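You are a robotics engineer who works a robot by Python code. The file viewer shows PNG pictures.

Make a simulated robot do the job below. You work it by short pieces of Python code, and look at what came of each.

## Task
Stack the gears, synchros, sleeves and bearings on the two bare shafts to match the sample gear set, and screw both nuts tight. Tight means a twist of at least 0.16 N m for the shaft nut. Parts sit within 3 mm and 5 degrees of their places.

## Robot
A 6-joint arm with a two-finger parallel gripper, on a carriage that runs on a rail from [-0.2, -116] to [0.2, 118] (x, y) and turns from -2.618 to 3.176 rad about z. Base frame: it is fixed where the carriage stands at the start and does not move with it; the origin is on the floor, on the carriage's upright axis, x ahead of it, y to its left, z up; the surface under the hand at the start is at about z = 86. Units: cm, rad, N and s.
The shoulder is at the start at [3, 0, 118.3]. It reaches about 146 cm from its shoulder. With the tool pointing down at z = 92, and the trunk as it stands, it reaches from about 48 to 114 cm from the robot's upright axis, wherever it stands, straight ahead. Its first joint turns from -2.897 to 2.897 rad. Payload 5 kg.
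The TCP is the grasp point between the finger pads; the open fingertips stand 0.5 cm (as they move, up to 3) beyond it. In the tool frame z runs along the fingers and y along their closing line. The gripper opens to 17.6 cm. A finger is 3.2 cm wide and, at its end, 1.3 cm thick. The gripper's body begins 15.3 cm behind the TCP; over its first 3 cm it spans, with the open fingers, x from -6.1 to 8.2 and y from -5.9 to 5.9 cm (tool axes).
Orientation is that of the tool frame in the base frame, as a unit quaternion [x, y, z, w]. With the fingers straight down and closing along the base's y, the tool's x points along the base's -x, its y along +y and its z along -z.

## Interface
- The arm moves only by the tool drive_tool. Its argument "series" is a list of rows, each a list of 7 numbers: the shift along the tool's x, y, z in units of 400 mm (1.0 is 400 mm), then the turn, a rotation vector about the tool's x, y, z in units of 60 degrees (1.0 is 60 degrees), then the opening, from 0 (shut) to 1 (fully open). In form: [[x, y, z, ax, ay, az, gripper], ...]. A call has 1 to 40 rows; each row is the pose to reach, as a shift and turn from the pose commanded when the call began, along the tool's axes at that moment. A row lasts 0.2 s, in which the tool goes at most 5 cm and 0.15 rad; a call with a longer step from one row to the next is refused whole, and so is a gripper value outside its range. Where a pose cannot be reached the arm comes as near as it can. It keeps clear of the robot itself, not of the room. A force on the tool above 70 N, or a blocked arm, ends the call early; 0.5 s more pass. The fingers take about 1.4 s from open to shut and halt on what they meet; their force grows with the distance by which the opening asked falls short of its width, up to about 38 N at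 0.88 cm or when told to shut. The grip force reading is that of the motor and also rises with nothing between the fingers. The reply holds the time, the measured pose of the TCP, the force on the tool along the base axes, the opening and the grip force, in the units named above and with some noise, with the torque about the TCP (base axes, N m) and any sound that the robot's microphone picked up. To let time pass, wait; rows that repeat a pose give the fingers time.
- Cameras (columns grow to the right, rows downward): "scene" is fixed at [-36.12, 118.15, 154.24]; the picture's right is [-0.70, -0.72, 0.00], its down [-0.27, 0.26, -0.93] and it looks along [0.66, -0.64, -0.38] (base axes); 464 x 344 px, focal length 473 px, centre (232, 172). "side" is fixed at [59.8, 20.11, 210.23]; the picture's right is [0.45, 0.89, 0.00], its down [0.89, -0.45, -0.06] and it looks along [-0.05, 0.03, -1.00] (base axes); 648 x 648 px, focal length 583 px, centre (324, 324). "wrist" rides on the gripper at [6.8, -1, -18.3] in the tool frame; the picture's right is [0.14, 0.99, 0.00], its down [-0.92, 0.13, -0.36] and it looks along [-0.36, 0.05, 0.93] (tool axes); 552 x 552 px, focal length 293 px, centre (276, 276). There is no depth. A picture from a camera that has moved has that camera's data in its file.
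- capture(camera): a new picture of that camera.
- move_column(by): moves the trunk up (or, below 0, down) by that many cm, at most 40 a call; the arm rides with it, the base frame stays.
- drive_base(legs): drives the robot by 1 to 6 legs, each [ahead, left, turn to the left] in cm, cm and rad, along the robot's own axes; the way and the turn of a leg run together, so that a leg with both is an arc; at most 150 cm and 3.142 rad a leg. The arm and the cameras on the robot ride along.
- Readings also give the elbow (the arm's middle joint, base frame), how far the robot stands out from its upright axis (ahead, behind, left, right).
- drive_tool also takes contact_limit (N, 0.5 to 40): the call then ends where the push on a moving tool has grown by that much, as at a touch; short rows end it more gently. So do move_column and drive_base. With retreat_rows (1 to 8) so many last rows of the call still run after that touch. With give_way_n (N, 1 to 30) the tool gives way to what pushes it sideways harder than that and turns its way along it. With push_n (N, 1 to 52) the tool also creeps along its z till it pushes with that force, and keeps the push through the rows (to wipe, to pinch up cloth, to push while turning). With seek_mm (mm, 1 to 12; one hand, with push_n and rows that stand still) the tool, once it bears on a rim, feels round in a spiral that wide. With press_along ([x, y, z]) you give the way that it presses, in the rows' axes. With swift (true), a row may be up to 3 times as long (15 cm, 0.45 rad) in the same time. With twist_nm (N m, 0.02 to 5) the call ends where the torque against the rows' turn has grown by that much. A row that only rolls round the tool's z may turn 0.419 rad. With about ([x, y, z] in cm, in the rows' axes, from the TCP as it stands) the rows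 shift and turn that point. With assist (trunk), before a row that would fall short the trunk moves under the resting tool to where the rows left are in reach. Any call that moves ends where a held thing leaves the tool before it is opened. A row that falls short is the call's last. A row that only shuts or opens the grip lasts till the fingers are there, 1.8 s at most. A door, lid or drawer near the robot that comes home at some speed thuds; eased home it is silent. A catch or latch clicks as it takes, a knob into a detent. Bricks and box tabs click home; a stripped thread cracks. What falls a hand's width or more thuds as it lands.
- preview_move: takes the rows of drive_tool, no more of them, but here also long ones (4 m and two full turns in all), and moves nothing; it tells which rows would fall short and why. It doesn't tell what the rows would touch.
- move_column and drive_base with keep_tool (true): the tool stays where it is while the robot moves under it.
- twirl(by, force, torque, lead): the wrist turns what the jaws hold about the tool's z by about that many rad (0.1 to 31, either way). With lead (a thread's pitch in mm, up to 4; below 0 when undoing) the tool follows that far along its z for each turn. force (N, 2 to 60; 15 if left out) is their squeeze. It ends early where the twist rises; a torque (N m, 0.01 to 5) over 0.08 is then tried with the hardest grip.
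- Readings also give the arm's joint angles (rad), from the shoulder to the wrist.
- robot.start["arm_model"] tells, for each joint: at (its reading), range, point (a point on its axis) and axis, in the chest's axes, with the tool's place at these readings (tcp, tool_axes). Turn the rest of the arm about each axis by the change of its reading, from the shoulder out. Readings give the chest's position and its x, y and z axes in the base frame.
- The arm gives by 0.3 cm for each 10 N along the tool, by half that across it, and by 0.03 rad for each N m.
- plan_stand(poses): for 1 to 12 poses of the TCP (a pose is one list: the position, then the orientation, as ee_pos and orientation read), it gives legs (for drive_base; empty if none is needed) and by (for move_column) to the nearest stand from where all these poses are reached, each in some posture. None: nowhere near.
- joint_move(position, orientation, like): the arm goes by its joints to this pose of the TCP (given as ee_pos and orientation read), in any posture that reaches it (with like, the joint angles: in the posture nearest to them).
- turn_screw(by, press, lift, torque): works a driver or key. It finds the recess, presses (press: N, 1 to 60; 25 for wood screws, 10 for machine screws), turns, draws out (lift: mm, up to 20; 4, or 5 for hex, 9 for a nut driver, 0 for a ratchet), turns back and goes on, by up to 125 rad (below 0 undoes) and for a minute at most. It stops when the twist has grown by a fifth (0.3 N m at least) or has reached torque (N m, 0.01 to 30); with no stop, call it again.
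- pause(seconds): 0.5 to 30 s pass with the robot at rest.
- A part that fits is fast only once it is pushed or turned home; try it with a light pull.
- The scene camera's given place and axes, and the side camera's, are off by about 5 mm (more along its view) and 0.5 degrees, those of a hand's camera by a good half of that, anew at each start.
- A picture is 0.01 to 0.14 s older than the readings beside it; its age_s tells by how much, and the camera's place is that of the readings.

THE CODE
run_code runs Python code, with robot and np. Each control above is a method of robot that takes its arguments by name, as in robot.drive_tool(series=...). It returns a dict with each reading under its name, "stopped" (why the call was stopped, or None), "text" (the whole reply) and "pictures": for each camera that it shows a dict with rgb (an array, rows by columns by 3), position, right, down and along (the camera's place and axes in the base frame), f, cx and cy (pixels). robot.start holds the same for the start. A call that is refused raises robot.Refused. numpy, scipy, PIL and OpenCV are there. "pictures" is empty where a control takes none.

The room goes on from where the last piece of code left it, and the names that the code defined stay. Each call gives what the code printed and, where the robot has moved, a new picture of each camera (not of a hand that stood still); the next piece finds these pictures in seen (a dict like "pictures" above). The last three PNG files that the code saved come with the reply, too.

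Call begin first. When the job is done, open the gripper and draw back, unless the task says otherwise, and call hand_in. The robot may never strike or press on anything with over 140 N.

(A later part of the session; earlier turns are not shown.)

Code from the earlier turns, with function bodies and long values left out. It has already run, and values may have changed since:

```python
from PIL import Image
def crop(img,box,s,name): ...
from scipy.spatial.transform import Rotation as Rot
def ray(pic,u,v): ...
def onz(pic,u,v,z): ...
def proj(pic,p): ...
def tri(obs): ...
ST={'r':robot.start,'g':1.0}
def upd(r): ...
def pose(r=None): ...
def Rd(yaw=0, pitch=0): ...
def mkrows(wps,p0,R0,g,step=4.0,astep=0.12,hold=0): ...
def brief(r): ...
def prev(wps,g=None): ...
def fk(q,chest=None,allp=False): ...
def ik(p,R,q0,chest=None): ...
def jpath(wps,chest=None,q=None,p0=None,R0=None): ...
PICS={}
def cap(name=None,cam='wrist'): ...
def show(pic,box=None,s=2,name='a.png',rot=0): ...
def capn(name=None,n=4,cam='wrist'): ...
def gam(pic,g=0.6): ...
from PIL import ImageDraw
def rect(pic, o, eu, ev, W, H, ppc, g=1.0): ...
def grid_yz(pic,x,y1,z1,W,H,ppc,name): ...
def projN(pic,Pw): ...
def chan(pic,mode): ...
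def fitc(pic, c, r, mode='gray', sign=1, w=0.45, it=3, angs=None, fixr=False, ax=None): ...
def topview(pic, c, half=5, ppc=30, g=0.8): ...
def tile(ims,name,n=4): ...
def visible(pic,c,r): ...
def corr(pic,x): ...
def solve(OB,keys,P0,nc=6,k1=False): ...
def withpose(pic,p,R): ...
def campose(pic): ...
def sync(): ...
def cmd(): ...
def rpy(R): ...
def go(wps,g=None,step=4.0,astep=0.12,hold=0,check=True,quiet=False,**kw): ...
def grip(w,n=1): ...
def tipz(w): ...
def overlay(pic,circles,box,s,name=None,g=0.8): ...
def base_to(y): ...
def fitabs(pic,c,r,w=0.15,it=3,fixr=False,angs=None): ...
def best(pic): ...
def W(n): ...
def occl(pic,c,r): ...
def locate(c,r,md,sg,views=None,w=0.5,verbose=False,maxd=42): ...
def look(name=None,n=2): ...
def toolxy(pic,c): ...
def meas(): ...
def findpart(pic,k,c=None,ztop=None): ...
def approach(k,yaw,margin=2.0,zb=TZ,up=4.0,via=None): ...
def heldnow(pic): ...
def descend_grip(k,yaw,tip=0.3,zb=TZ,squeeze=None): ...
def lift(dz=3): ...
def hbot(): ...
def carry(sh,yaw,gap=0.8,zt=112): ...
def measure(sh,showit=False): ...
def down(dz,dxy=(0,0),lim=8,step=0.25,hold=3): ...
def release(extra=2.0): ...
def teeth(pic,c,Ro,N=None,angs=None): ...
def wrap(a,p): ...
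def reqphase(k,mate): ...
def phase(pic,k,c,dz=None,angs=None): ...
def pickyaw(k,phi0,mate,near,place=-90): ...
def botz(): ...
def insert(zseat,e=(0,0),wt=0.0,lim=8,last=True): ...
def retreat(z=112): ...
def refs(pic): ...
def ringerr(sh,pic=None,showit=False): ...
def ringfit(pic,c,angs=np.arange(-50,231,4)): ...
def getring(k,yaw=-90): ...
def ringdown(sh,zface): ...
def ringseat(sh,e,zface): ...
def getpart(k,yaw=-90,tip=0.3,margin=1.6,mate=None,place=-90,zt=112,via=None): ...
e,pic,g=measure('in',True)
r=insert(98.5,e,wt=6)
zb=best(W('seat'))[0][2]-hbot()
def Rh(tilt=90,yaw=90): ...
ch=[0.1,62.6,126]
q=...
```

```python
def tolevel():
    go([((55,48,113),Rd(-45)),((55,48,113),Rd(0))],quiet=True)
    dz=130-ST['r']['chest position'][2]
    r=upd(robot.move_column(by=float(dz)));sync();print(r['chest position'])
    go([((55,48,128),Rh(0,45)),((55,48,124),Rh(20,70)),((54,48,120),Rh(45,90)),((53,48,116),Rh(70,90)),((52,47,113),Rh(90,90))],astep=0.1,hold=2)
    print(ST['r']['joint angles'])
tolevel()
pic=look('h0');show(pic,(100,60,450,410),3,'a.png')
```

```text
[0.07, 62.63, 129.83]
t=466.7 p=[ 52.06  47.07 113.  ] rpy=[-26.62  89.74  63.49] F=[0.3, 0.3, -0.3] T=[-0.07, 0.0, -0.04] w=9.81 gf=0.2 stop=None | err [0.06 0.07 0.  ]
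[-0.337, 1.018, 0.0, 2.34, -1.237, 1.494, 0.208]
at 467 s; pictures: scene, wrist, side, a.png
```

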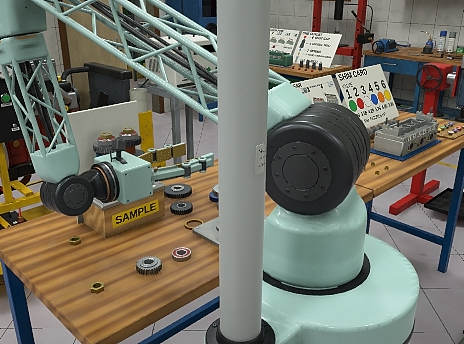

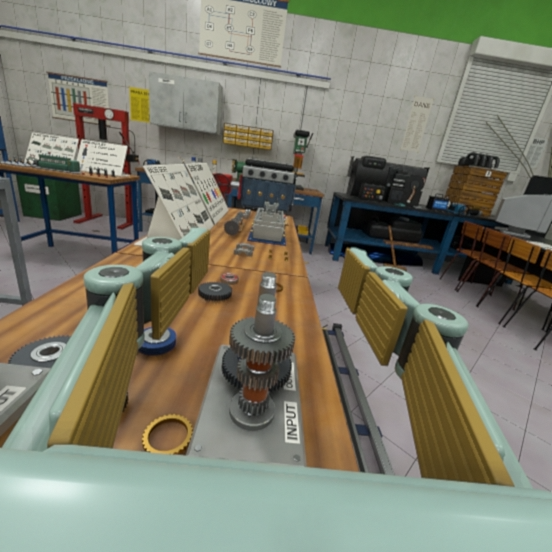

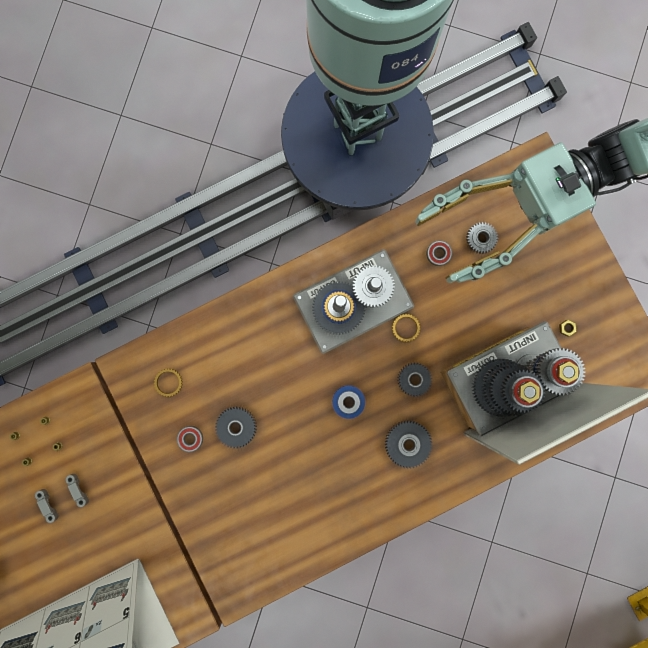

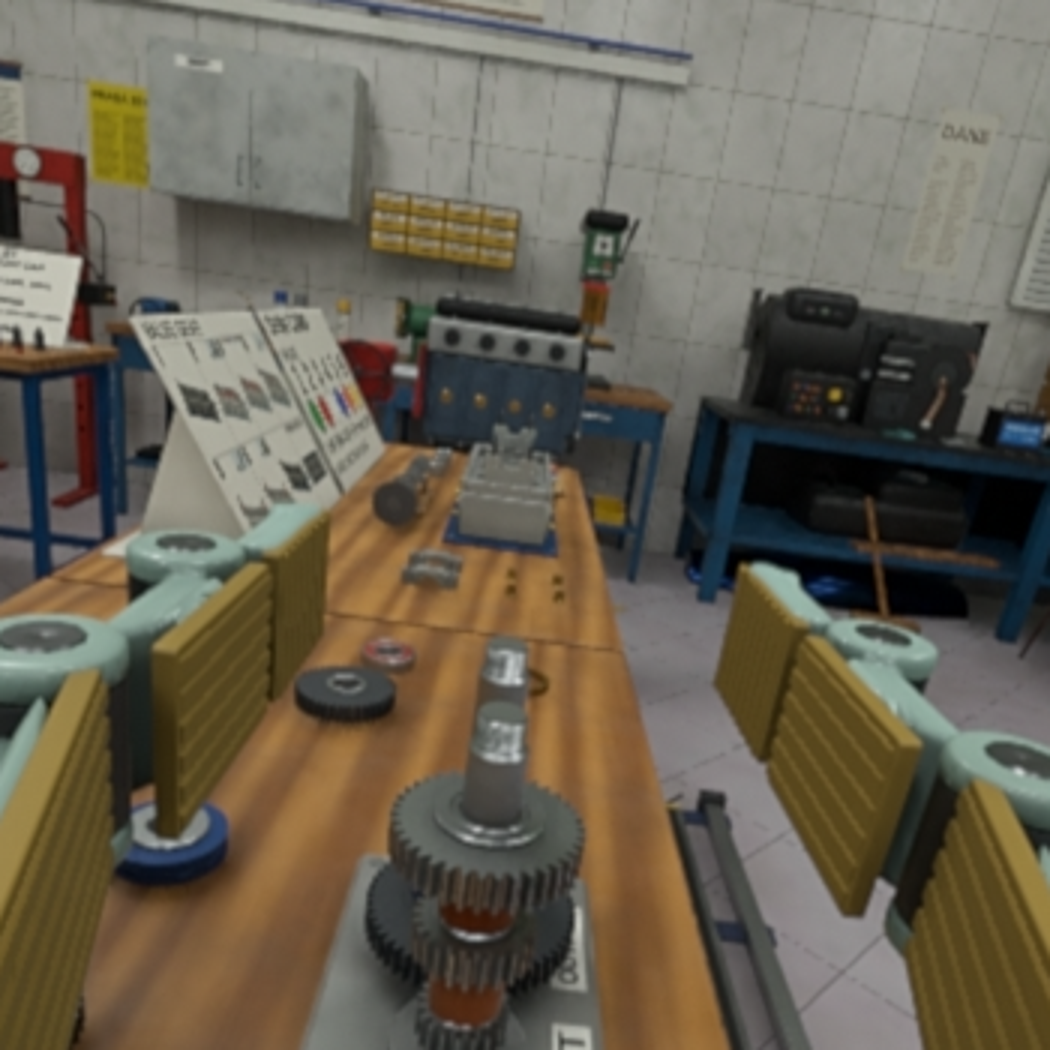

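```python
def dR(R,Rt): return np.degrees((R*Rt.inv()).as_rotvec()).round(2)
def brief(r):
    p,R=pose(r)
    e=dR(R,ST['cmd'][1])
    return f"t={r['clock']} p={p} dR={e} F={r['wrist_force']} T={r['torque']} w={r['gripper_width']} gf={r['grip_force']} stop={r['stopped'] and r['stopped'][:60]}"
show(cap(None,'scene'),(20,110,240,260),5,'b.png')
go([((52,46,112),Rh(90,180)),((52,46,111),Rh(90,270))],g=10/17.6,hold=1);print(ST['r']['joint angles'])
go([((52,44,99.5),Rh(90,270))],step=1,hold=3,contact_limit=4);print(ST['r']['joint angles'])
pic=look('h1');show(gam(pic,0.8),(130,100,430,400),3.5,'a.png',rot=180)
show(cap(None,'scene'),(60,150,280,300),5,'c.png')
```

```text
t=472.7 p=[ 52.07  45.85 110.93] dR=[-0.    0.11 -0.11] F=[1.2, -0.9, -0.2] T=[0.04, 0.0, 0.0] w=10.02 gf=0.1 stop=None | err [ 0.07 -0.15 -0.07]
[-0.318, 1.061, 0.0, 2.33, -1.253, 1.492, -2.908]
t=478.1 p=[51.97 43.99 99.59] dR=[-0.  0. -0.] F=[-0.9, 0.1, 0.1] T=[0.0, -0.01, -0.02] w=10.02 gf=0.1 stop=None | err [-0.03 -0.01  0.09]
[-0.283, 1.264, 0.0, 2.236, -1.297, 1.471, -2.794]
at 478 s; pictures: scene, wrist, side, b.png, a.png, c.png
```

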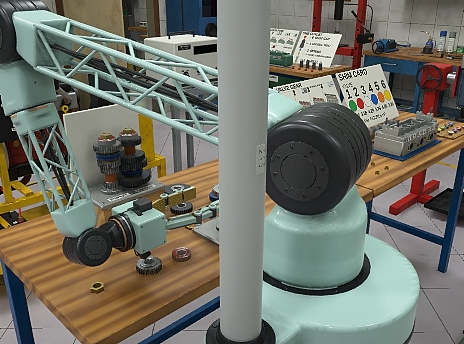

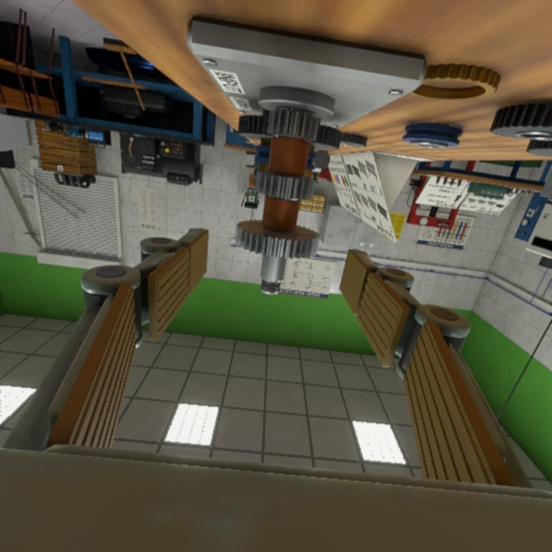

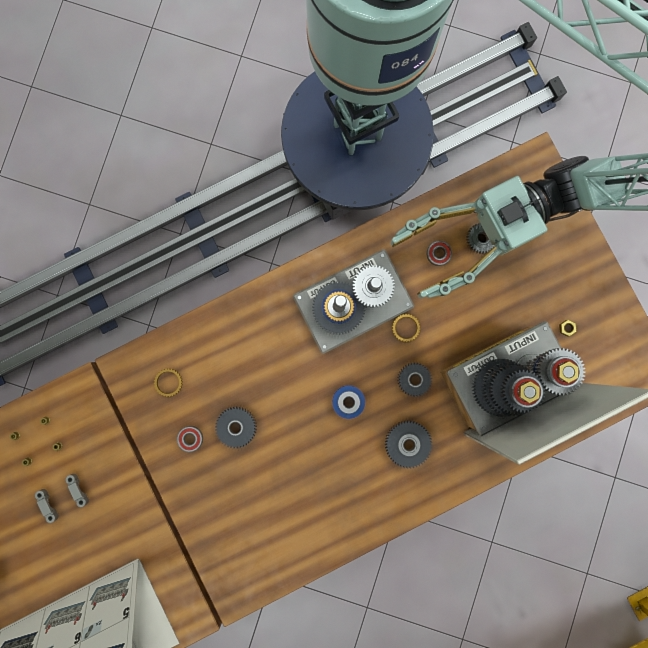

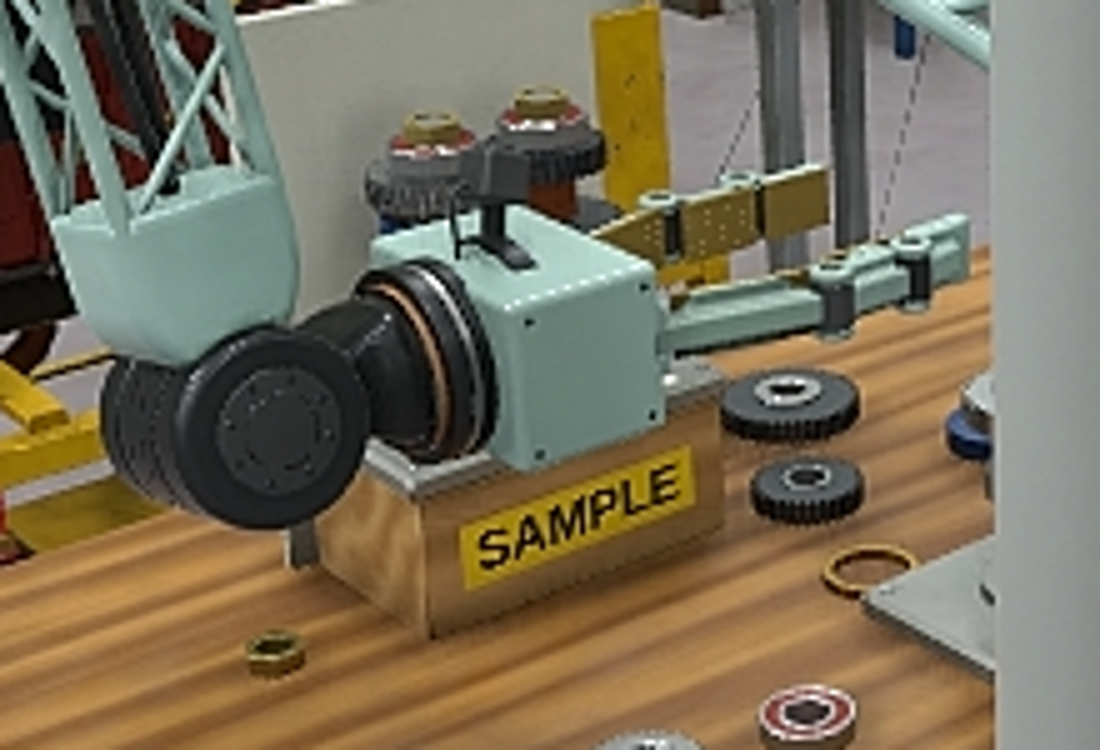

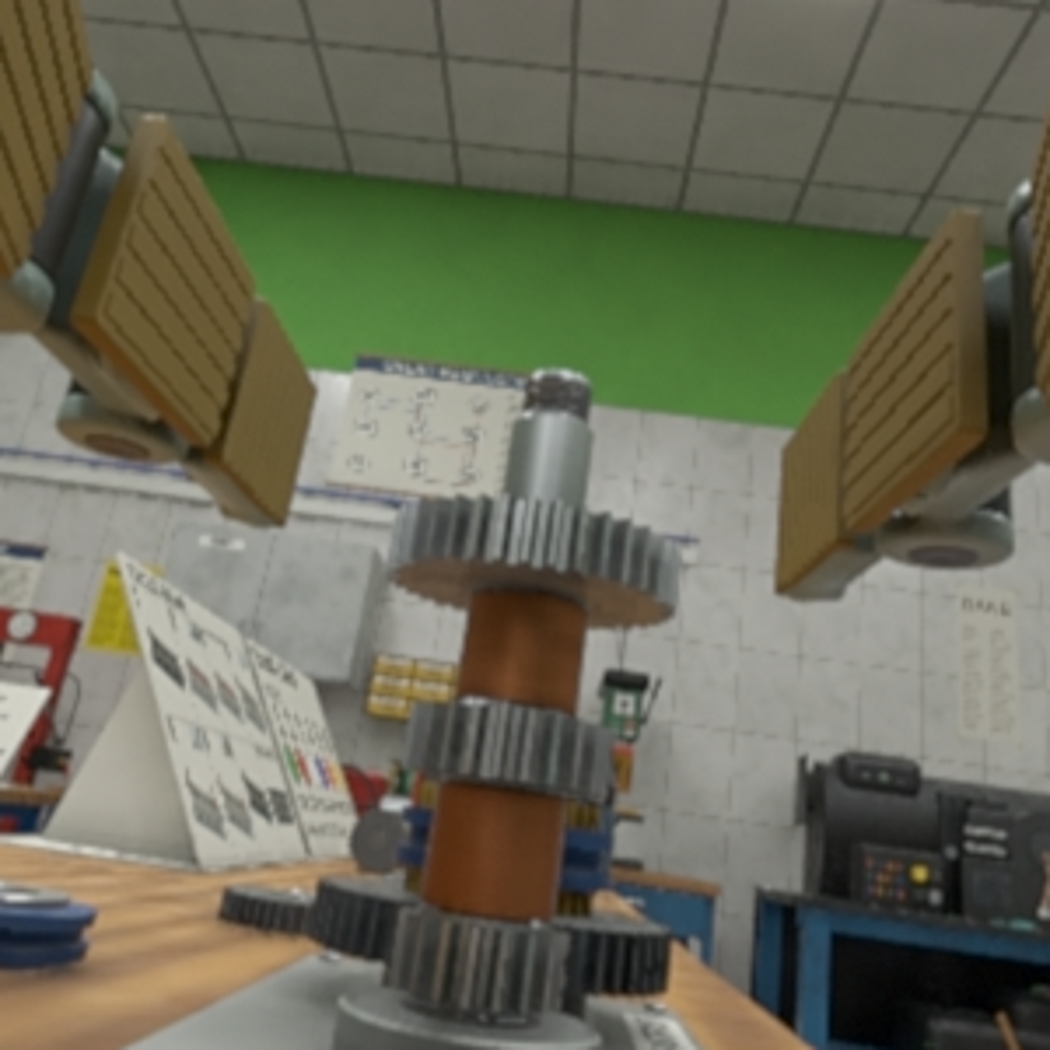

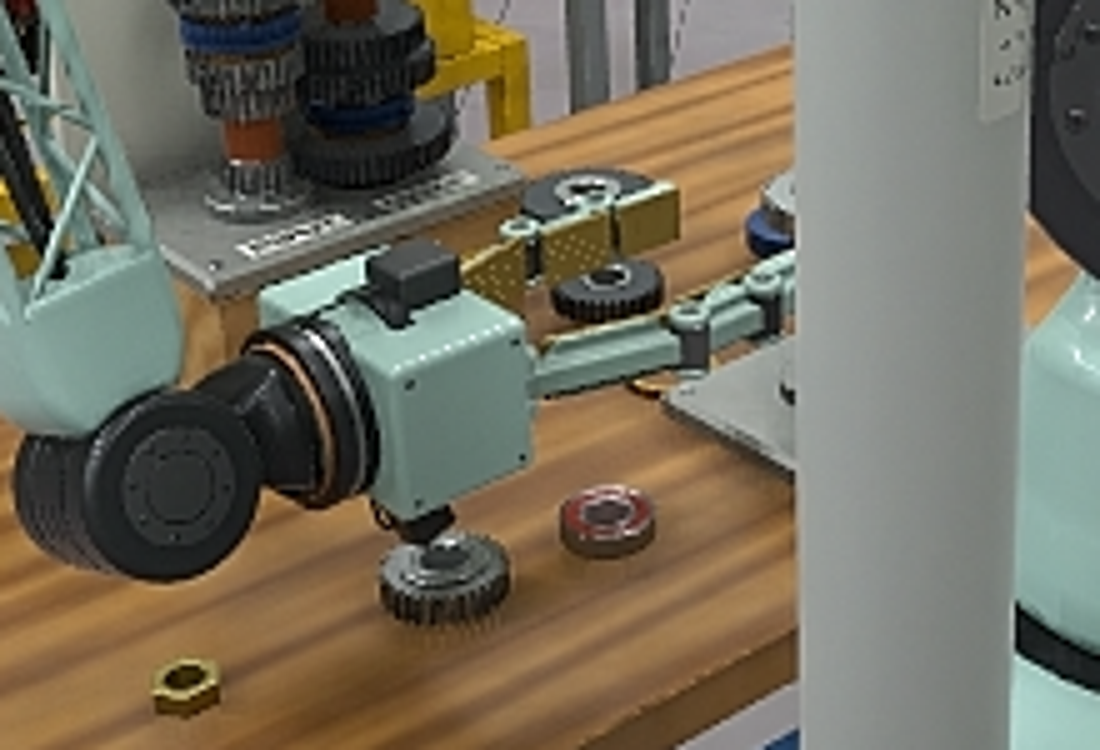

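```python
def sideview(pic,z1,H,name=None,Wd=12,ppc=60,y=34.47,marks=()):
    im=Image.fromarray(rect(pic,(52+Wd/2,y,z1),(-1,0,0),(0,0,-1),Wd,H,ppc,0.75).astype(np.uint8));d=ImageDraw.Draw(im)
    for xx in (-1.6,-1.2,0,1.2,1.6):
        for yy in range(0,im.height,12): d.point([((Wd/2-xx)*ppc,yy),((Wd/2-xx)*ppc,yy+1)],fill=(0,255,0))
    for k in range(int(H)+1): d.line([(0,k*ppc),(20,k*ppc)],fill=(255,0,0));d.text((22,k*ppc),str(z1-k),fill=(255,255,0))
    if name: im.save(name)
    return np.asarray(im)
r=go([((52,35.67,99.5),Rh(90,270))],step=0.6,hold=3,contact_limit=3);assert not r['stopped']
pic=look('h2');print(best(pic)[0]);sideview(pic,107,16,'a.png')
```

```text
t=482.2 p=[52.06 35.84 99.42] dR=[-0.06 -0.06 -0.06] F=[-0.9, 0.5, 0.4] T=[0.0, -0.01, 0.0] w=10.02 gf=0.1 stop=None | err [ 0.06  0.17 -0.08]
[52.04788449 35.70921838 99.47338306]
at 482 s; pictures: scene, wrist, side, a.png
```

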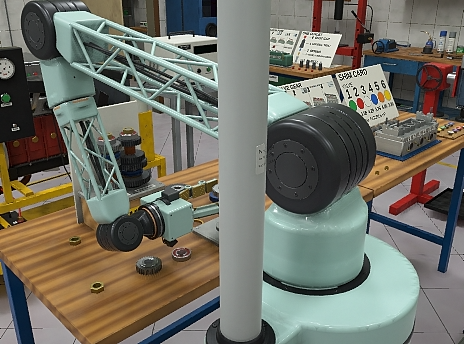

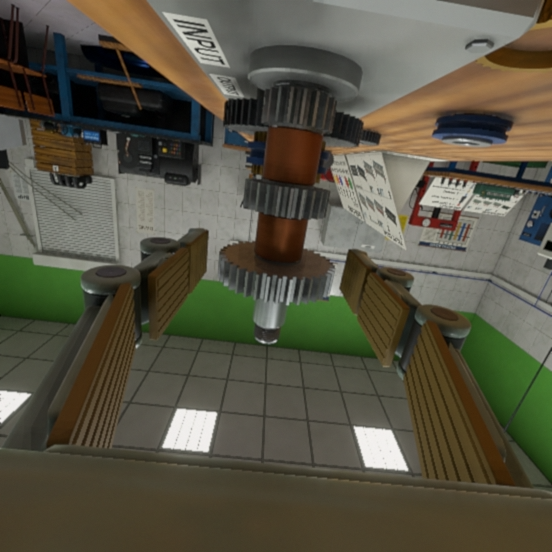

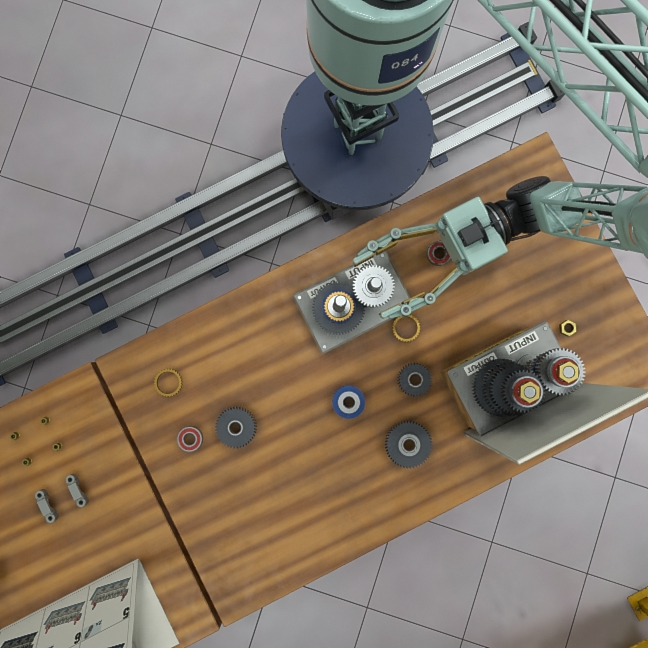

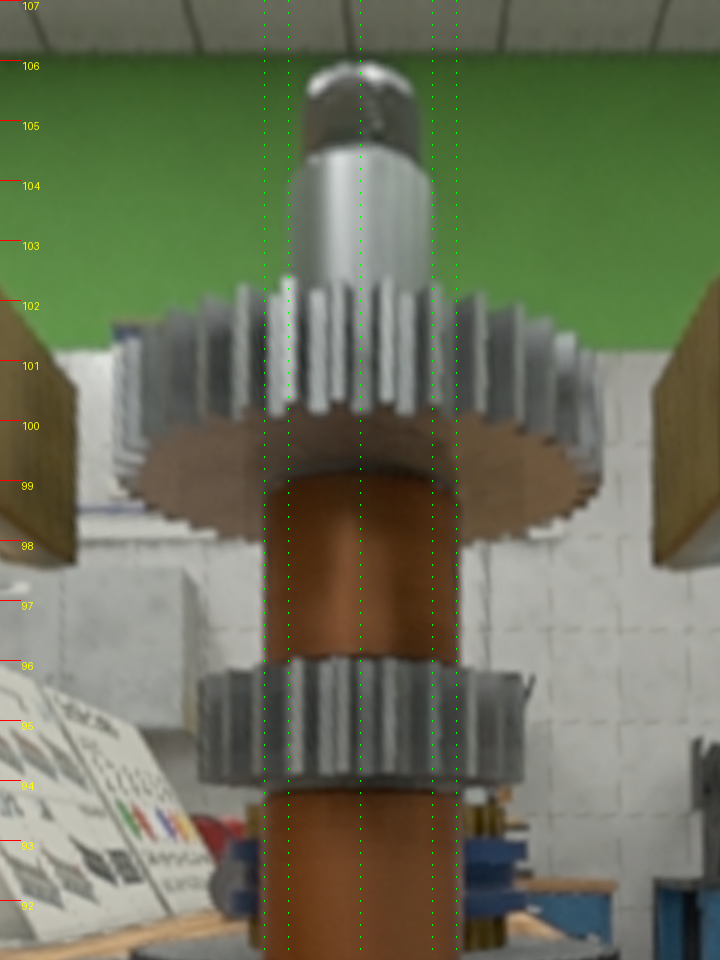

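```python
def hgrab(w):
    r=grip(w,3);pic=look('hg');p,R=best(pic);HG={'p':p,'R':R,'cmd':cmd()[0].copy()};print('grip pose',p.round(2))
    F=np.array(r['wrist_force'])
    r=go([(cmd()[0]+(np.clip(F[0]*0.012,-.1,.1),0,1.5),None)],step=0.25,hold=3,contact_limit=18,check=False);print(r.get('mean force'));assert not r['stopped']
    F=np.array(r['mean force'])
    r=go([(cmd()[0]+(np.clip(F[0]*0.012,-.1,.1),np.clip(F[1]*0.02,-.1,.1),2),None)],step=0.4,hold=3,contact_limit=10,check=False);print(r.get('mean force'));assert not r['stopped']
    pic=look('hg2');HG['p2']=best(pic)[0];print('on shaft pose',HG['p2'].round(2))
    r=go([(cmd()[0]+(0,0,5),None)],step=0.4,hold=3,contact_limit=10,check=False);print(r.get('mean force'));assert not r['stopped']
    pic=look('hg3');sideview(pic,112,12,'a.png')
    return HG
HG=hgrab(5.8)
```

```text
t=483.4 p=[52.06 35.85 99.43] dR=[-0.11 -0.11  0.  ] F=[0.8, 0.2, 0.5] T=[0.02, 0.02, -0.04] w=7.31 gf=37.8 stop=None
grip pose [52.05 35.72 99.48]
t=485.6 p=[ 52.09  35.77 101.02] dR=[-0.   -0.11 -0.11] F=[-1.3, 3.9, -6.2] T=[0.0, -0.02, -0.03] w=7.31 gf=37.8 stop=None | err [0.08 0.1  0.02]
[-2.04, 3.16, -5.58]
t=487.0 p=[ 52.07  35.72 101.63] dR=[0. 0. 0.] F=[-3.9, 3.2, -4.1] T=[0.05, -0.03, -0.02] w=7.31 gf=37.1 stop=stopped in row 4: the force on the tool changed by as much a | err [ 0.08 -0.01 -1.37]
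None
Traceback (most recent call last):
  File "code60", line 12, in <module>
    HG=hgrab(5.8)
  File "code60", line 7, in hgrab
    r=go([(cmd()[0]+(np.clip(F[0]*0.012,-.1,.1),np.clip(F[1]*0.02,-.1,.1),2),None)],step=0.4,hold=3,contact_limit=10,check=False);print(r.get('mean force'));assert not r['stopped']
                                                                                                                                                                    ^^^^^^^^^^^^^^^^
AssertionError
at 487 s; pictures: scene, wrist, side
```

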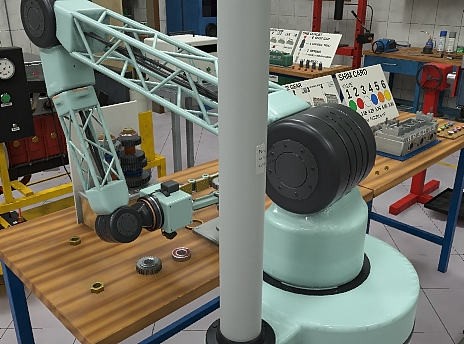

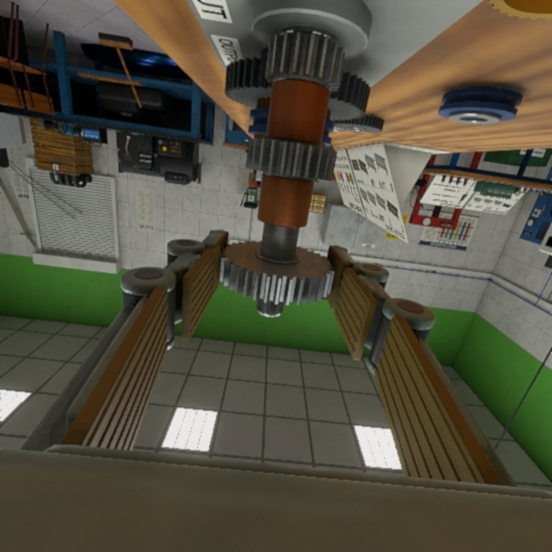

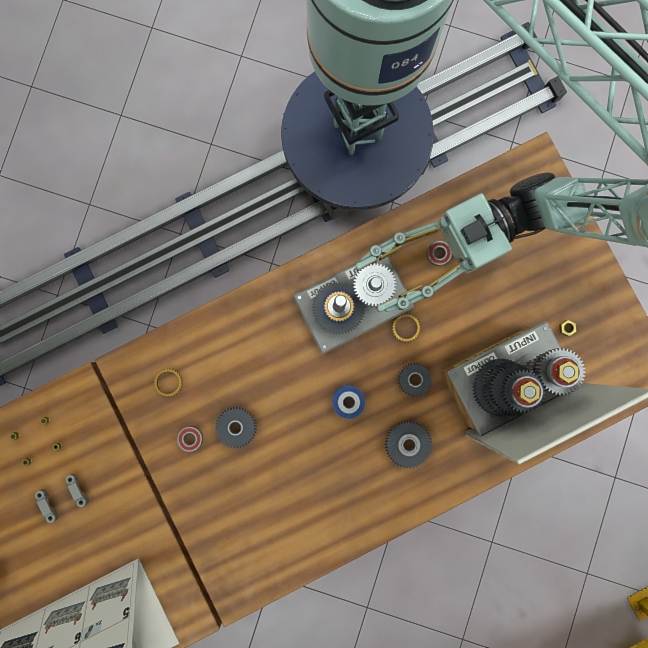

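```python
def go(wps,g=None,step=4.0,astep=0.12,hold=0,check=True,quiet=False,**kw):
    if g is not None: ST['g']=g
    p0,R0=ST['cmd']
    rows=mkrows(wps,p0,R0,ST['g'],step,astep,hold)
    if check:
        t=robot.preview_move(series=rows)['text']
        if 'every row is in reach' not in t: raise Exception(t)
    r=upd(robot.drive_tool(series=rows,**kw))
    Rl=R0
    for _,R in wps: Rl=R if R is not None else Rl
    ST['cmd']=(np.array(wps[-1][0],float),Rl)
    if r['stopped'] or 'push_n' in kw or 'give_way_n' in kw:
        ST['cmd']=(pose()[0],R0) if (R0.inv()*Rl).magnitude()<0.01 and 'give_way_n' not in kw else pose()
    if not quiet: print(brief(r),'| err',(pose()[0]-np.array(wps[-1][0])).round(2),'| meanF',r.get('mean force'))
    return r
ST['cmd']=(pose()[0],Rh(90,270));HG={'p':np.array([52.05,35.72,99.48])}
def ease(dz,lim=14,step=0.3):
    r=ST['r'];F=np.array(r.get('mean force') or r['wrist_force'])
    d=np.array([np.clip(F[0]*0.018,-.12,.12),np.clip(F[1]*0.03,-.12,.12),0])*(np.linalg.norm(F[:2])>1.2)
    return go([(cmd()[0]+d,None),(cmd()[0]+d+(0,0,dz),None)],step=step,hold=3,contact_limit=lim,check=False)
r=ease(1.0)
pic=look('hg2');print(best(pic)[0])
if not r['stopped']: r=ease(5.5,step=0.4)
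pic=look('hg3');print(best(pic)[0]);sideview(pic,112,12,'a.png')
```

```text
t=488.7 p=[ 52.13  35.81 102.74] dR=[ 0.06 -0.06 -0.06] F=[1.1, 0.4, -5.8] T=[0.07, 0.01, -0.03] w=7.31 gf=37.5 stop=None | err [ 0.13 -0.01  0.11] | meanF [-0.29, 0.09, -4.96]
[ 52.15272654  35.66228484 102.77299946]
t=492.5 p=[ 52.1   35.75 108.26] dR=[ 0.06 -0.17 -0.06] F=[-0.6, 0.6, -5.6] T=[0.09, -0.04, 0.01] w=7.31 gf=37.5 stop=None | err [ 0.1  -0.07  0.13] | meanF [-0.28, -0.16, -5.1]
[ 52.09396243  35.6499518  108.3221507 ]
at 493 s; pictures: scene, wrist, side, a.png
```

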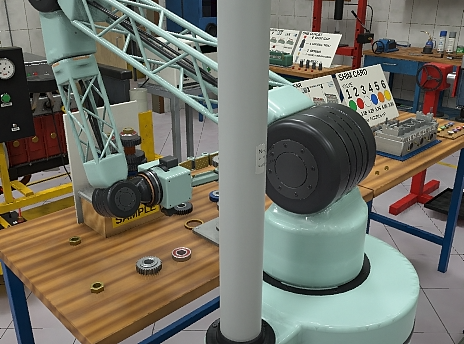

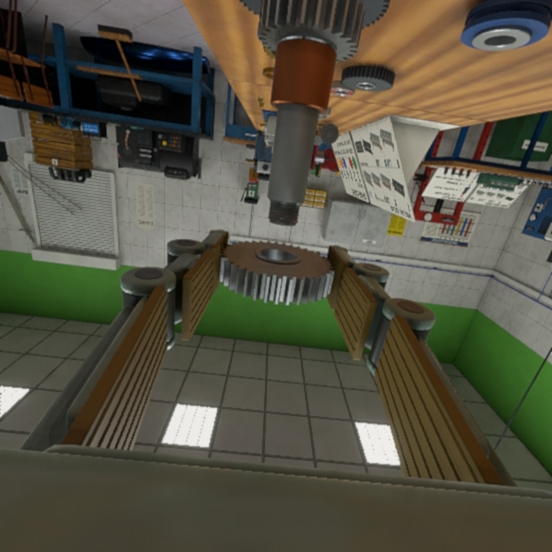

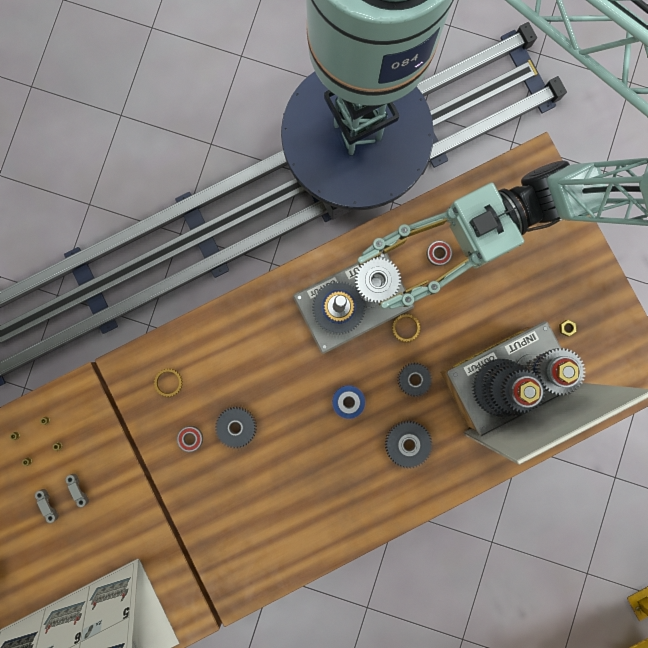

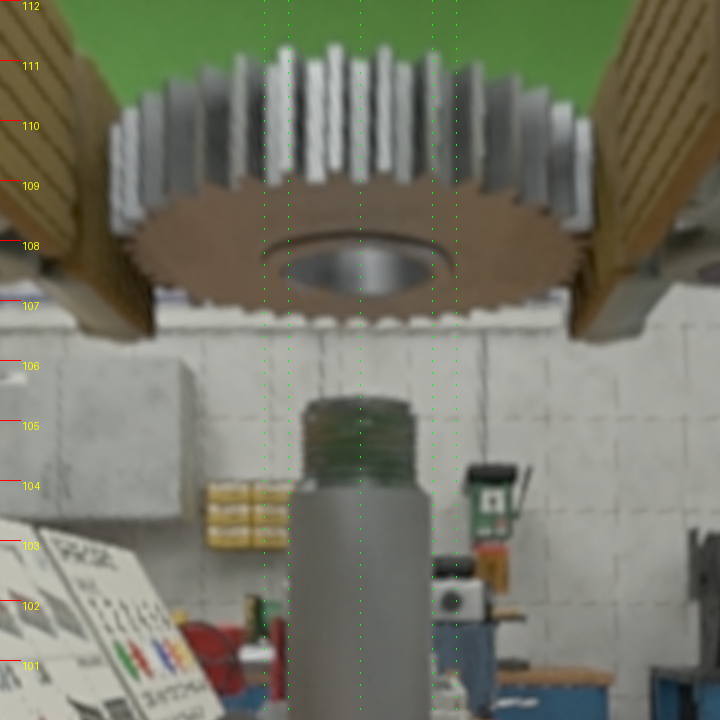

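```python
sideview(PICS['hg3'] and W('hg3'),106,3,'c.png',Wd=4,ppc=220)
def hroll():
    go([((52.05,46,111),Rh(90,270))],step=2,quiet=True)
    go([((52.05,46,112),Rh(90,180)),((52.05,46,111),Rh(90,90))],astep=0.1,hold=1)
    go([((52.03,35.68,110),Rh(90,90)),((52.03,35.68,107.6),Rh(90,90))],step=1,hold=3,contact_limit=5)
    pic=look('hr');print(best(pic)[0]);return pic
pic=hroll()
a=sideview(pic,112,12,'a.png');show(gam(pic,0.8),(180,170,380,400),4.5,'b.png')
```

```text
Traceback (most recent call last):
  File "code62", line 8, in <module>
    pic=hroll()
  File "code62", line 5, in hroll
    go([((52.05,46,112),Rh(90,180)),((52.05,46,111),Rh(90,90))],astep=0.1,hold=1)
    ~~^^^^^^^^^^^^^^^^^^^^^^^^^^^^^^^^^^^^^^^^^^^^^^^^^^^^^^^^^^^^^^^^^^^^^^^^^^^
  File "code61", line 8, in go
    if 'every row is in reach' not in t: raise Exception(t)
                                         ^^^^^^^^^^^^^^^^^^
Exception: would fall short: row 32, 33 (row 32: joint 6 at its end (1 is at the shoulder); short by 0.1 cm and 3.037 rad; another posture of the arm reaches the last pose; with assist the robot looks for a place from which the rows are in reach)
at 494 s; pictures: scene, wrist, side, c.png
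```

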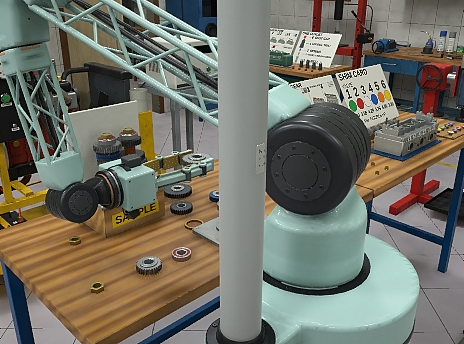

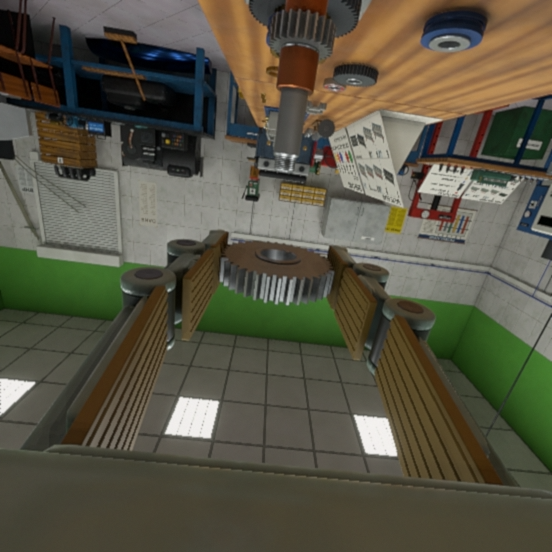

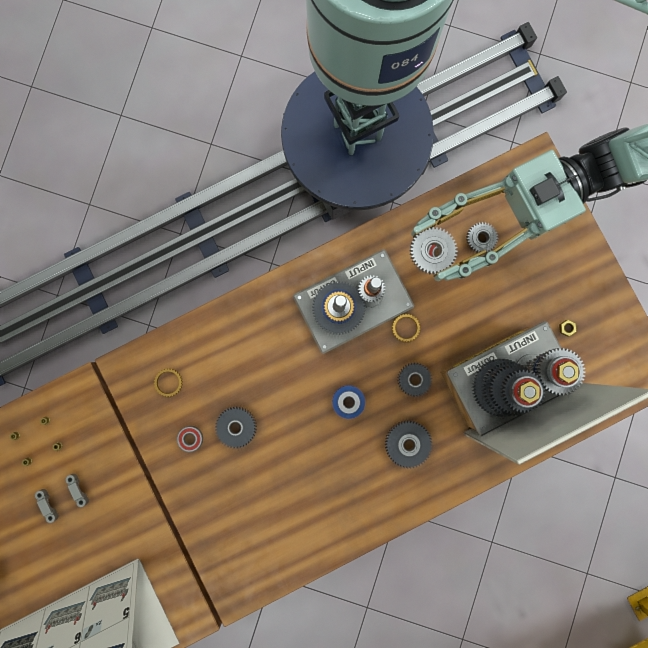

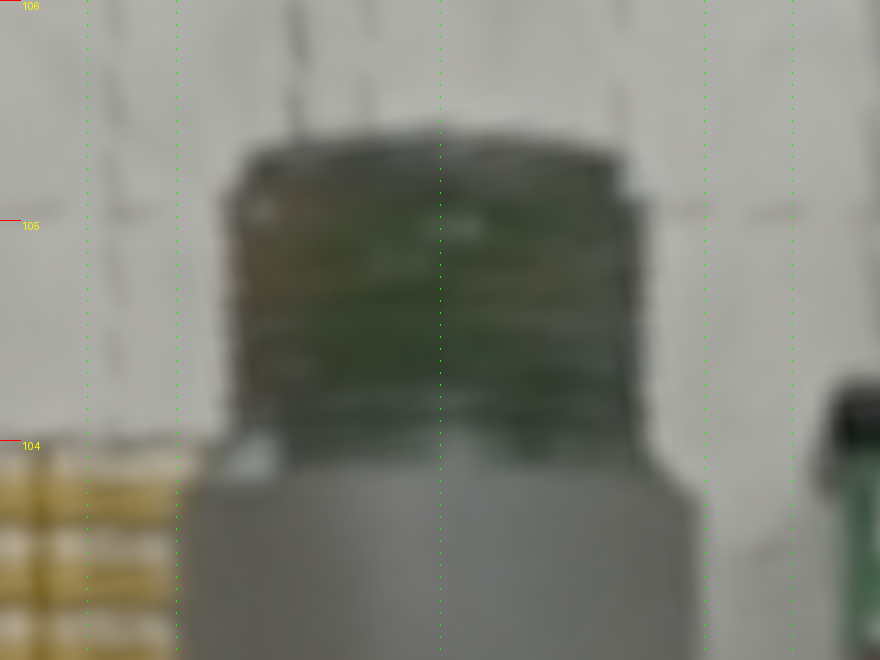

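```python
def hroll():
    go([((52.05,46,111),Rh(90,270))],step=2,quiet=True)
    go([((52.05,46,112),Rh(90,180))],astep=0.1)
    go([((52.05,46,111),Rh(90,90))],astep=0.1,hold=1)
    go([((52.03,35.68,110),Rh(90,90)),((52.03,35.68,107.6),Rh(90,90))],step=1,hold=3,contact_limit=5)
    pic=look('hr');print(best(pic)[0]);return pic
pic=hroll()
a=sideview(pic,112,12,'a.png');show(gam(pic,0.8),(180,170,380,400),4.5,'b.png')
```

```text
t=498.2 p=[ 51.95  45.93 112.07] dR=[-0.32  0.08  0.08] F=[0.0, 0.4, -5.1] T=[0.01, -0.03, 0.04] w=7.31 gf=38.1 stop=None | err [-0.1  -0.07  0.07] | meanF None
t=501.8 p=[ 52.1   45.98 111.09] dR=[-0.06 -0.06  0.29] F=[-0.5, 0.9, -5.8] T=[0.07, -0.01, -0.03] w=7.31 gf=37.5 stop=None | err [ 0.05 -0.02  0.09] | meanF None
t=507.7 p=[ 52.07  35.57 107.57] dR=[-0.    0.11  0.34] F=[-0.2, 0.9, -5.1] T=[0.06, 0.02, 0.05] w=7.31 gf=37.3 stop=None | err [ 0.04 -0.11 -0.03] | meanF [-0.12, 0.02, -5.23]
[ 52.02871326  35.45624909 107.52708169]
at 508 s; pictures: scene, wrist, side, a.png, b.png
```

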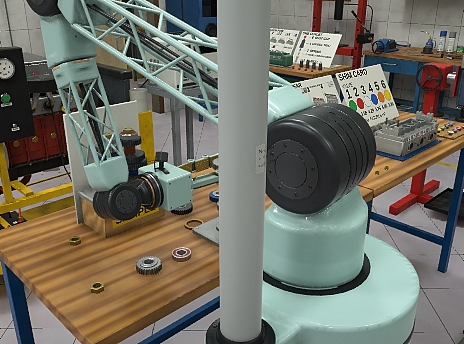

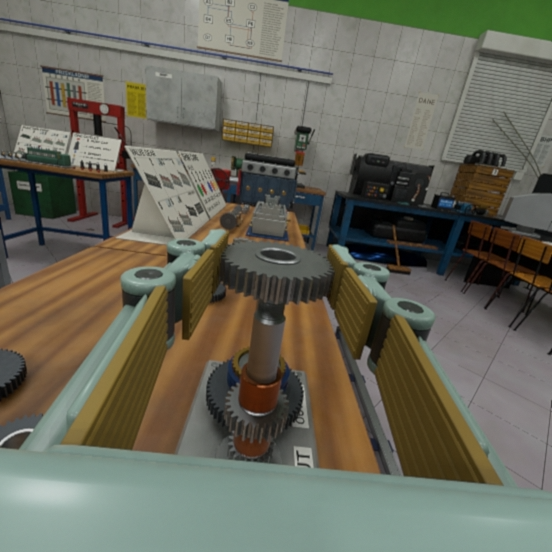

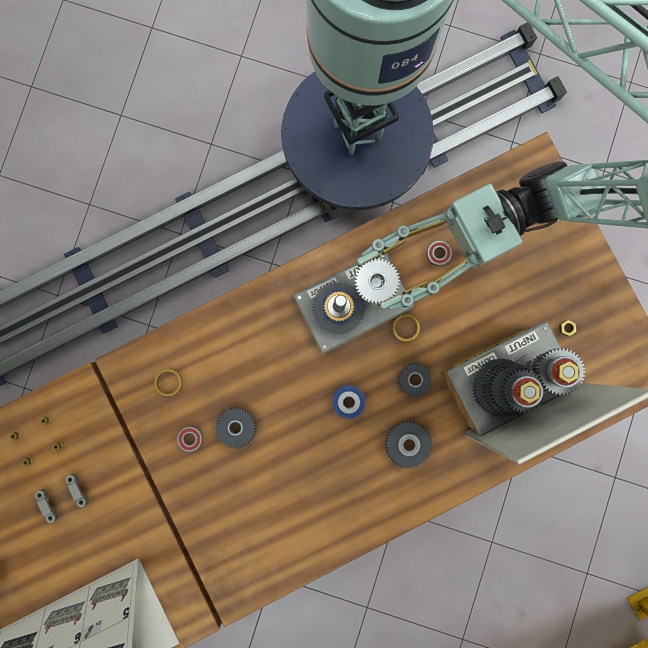

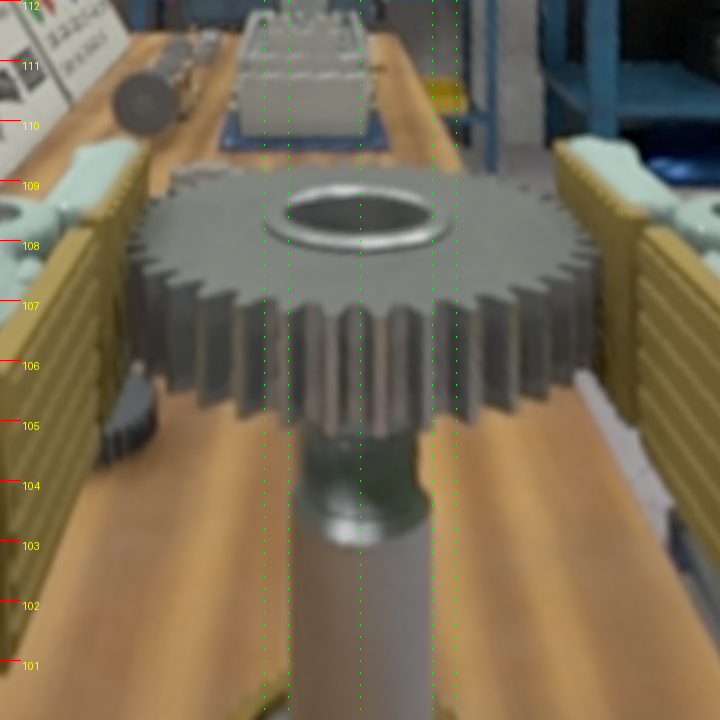

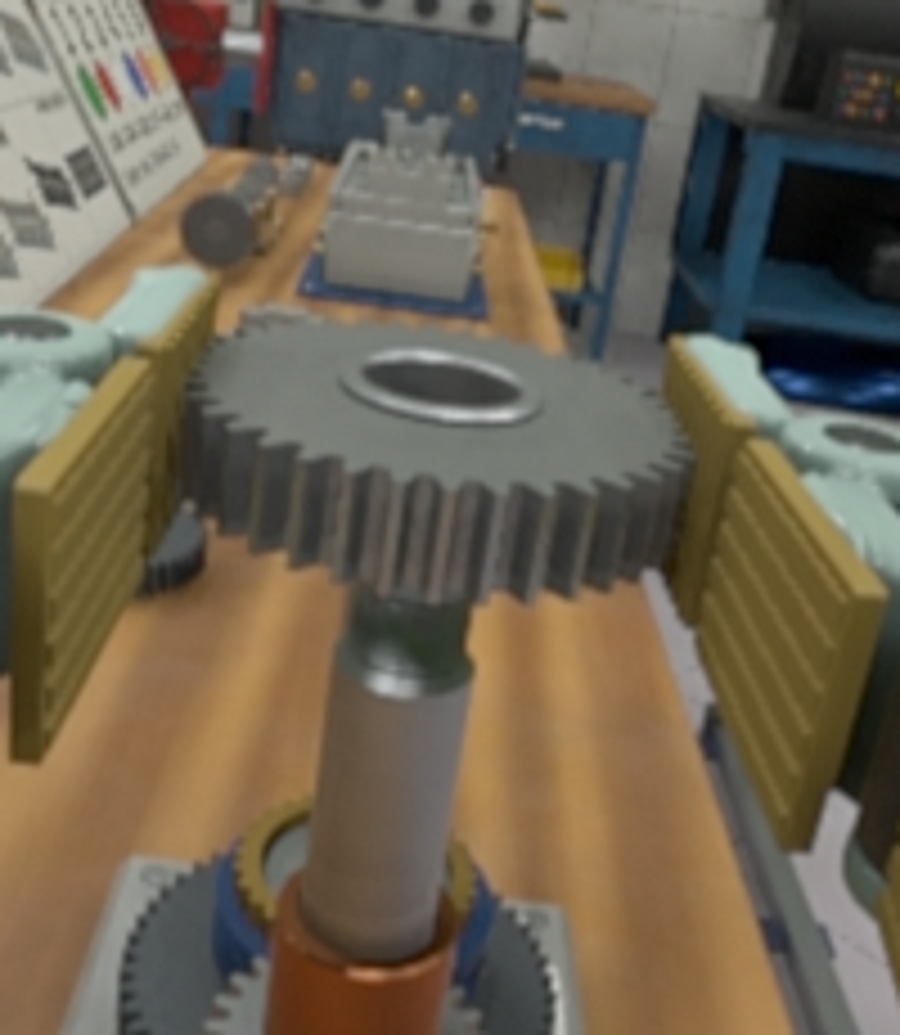

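```python
def hinsert(dxy):
    c=cmd()[0]+(*dxy,0)
    r=go([(c,None),((c[0],c[1],105.5),None)],step=0.2,hold=3,contact_limit=7,check=False)
    if r['stopped']: return r
    r=ease(-2,lim=12,step=0.2)
    if r['stopped']: return r
    r=ease(100.3-cmd()[0][2],lim=14,step=0.3)
    if r['stopped']: return r
    r=ease(-1.2,lim=8,step=0.08)
    pic=look('hs');print('tool',best(pic)[0].round(2));sideview(pic,107,14,'a.png')
    return r
r=hinsert((0,0.19))
```

```text
t=510.9 p=[ 52.    35.97 105.63] dR=[-0.    0.    0.23] F=[0.1, -0.1, -4.8] T=[0.07, 0.02, 0.03] w=7.31 gf=37.7 stop=None | err [-0.03  0.1   0.13] | meanF [0.18, 0.49, -5.21]
t=513.9 p=[ 52.17  35.91 103.63] dR=[-0.    0.    0.23] F=[0.0, 0.2, -4.6] T=[0.04, -0.04, -0.01] w=7.31 gf=37.6 stop=None | err [0.14 0.04 0.13] | meanF [0.13, -0.21, -5.19]
t=517.1 p=[ 52.07  35.82 100.28] dR=[-0.06  0.06  0.17] F=[0.4, 0.9, -5.8] T=[0.07, -0.02, -0.01] w=7.31 gf=38.1 stop=None | err [ 0.04 -0.05 -0.02] | meanF [-0.43, -0.14, -5.26]
t=519.8 p=[52.2  35.77 99.89] dR=[-0.06  0.06  0.17] F=[-0.5, 0.2, -6.0] T=[0.08, -0.03, -0.01] w=7.31 gf=38.0 stop=stopped in row 11: the force on the tool changed by as much  | err [ 0.17 -0.1   0.79] | meanF None
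tool [52.12 35.66 99.85]
at 520 s; pictures: scene, wrist, side, a.png
```

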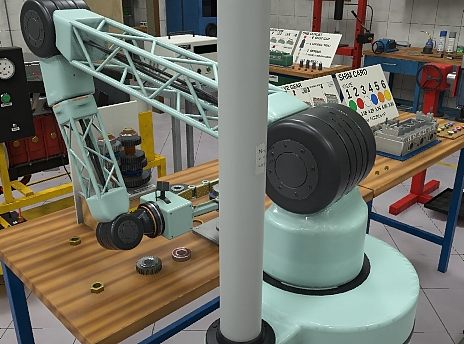

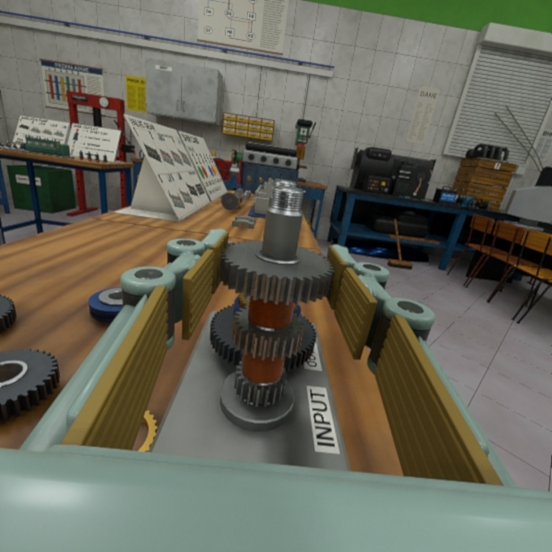

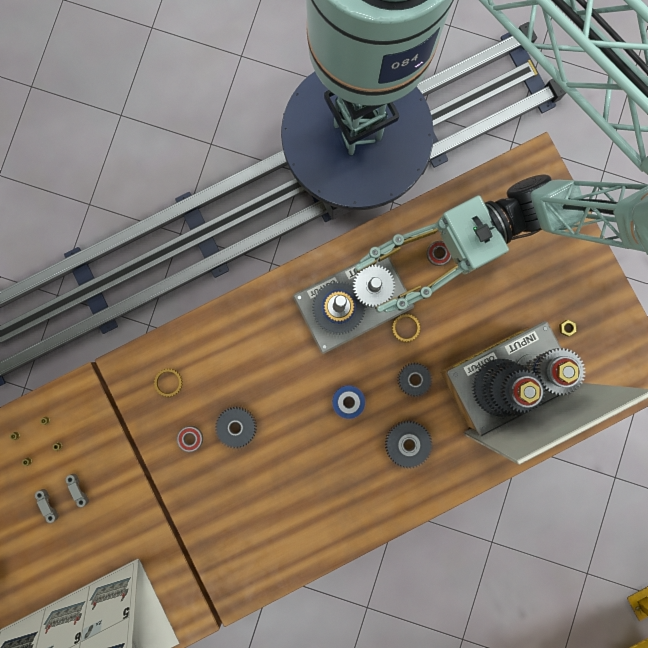

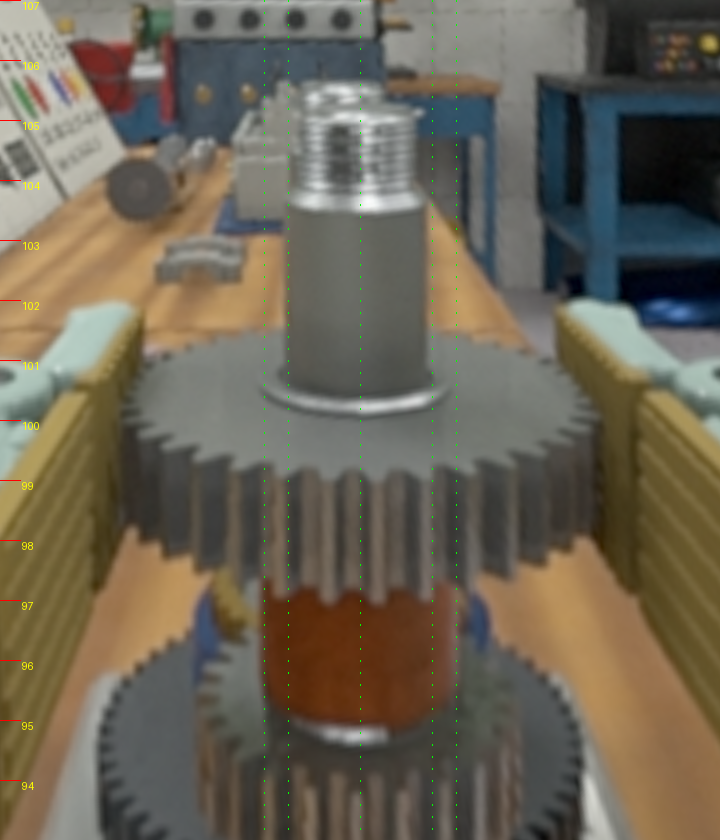

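```python
im=rect(W('hs'),(53.5,35.4,106),(-1,0,0),(0,0,-1),3,3,250,1.0);Image.fromarray(im.astype(np.uint8)).save('c.png')
prof=im[:,300:450].mean((1,2));from scipy.signal import find_peaks
pk,_=find_peaks(prof,prominence=5);print('thread peaks z',(106-pk/250).round(3))
def fromlevel():
    release(2.4);sync();p=cmd()[0];ST['cmd']=(p,cmd()[1])
    r=go([((p[0],46,p[2]),Rh(90,90))],step=1,contact_limit=4,check=False);assert not r['stopped']
    go([((52,47,113),Rh(90,90)),((53,48,116),Rh(70,90)),((54,48,120),Rh(45,90)),((55,48,124),Rh(20,70)),((55,48,128),Rh(0,45))],astep=0.1,quiet=True)
    go([((55,48,136),Rd(0))],quiet=True)
    r=upd(robot.move_column(by=float(106.2-ST['r']['chest position'][2])));sync()
    go([((54,44,112),Rd(-45)),((52,34.47,112),Rd(-90))],hold=2)
fromlevel()
```

```text
thread peaks z [105.536 105.104 104.768 104.62  104.464 104.016 103.744]
t=520.5 p=[52.2  35.91 99.87] dR=[-0.11  0.11  0.23] F=[0.1, -0.4, -0.5] T=[-0.01, 0.03, 0.0] w=7.56 gf=0.1 stop=None
t=521.3 p=[52.19 35.9  99.86] dR=[-0.    0.11  0.11] F=[0.2, 0.1, 0.2] T=[0.02, 0.01, -0.05] w=9.74 gf=0.0 stop=None
t=525.9 p=[52.13 45.88 99.9 ] dR=[-0.06  0.06  0.4 ] F=[0.4, 0.2, 0.3] T=[0.05, 0.02, 0.03] w=9.76 gf=0.0 stop=None | err [ 0.   -0.12 -0.03] | meanF None
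t=540.2 p=[ 52.14  34.55 112.05] dR=[-0.16  0.16  0.24] F=[0.0, -0.6, 0.1] T=[-0.02, 0.01, 0.0] w=9.71 gf=0.1 stop=None | err [0.14 0.08 0.05] | meanF [0.11, -0.16, 0.02]
at 540 s; pictures: scene, wrist, side, c.png
```

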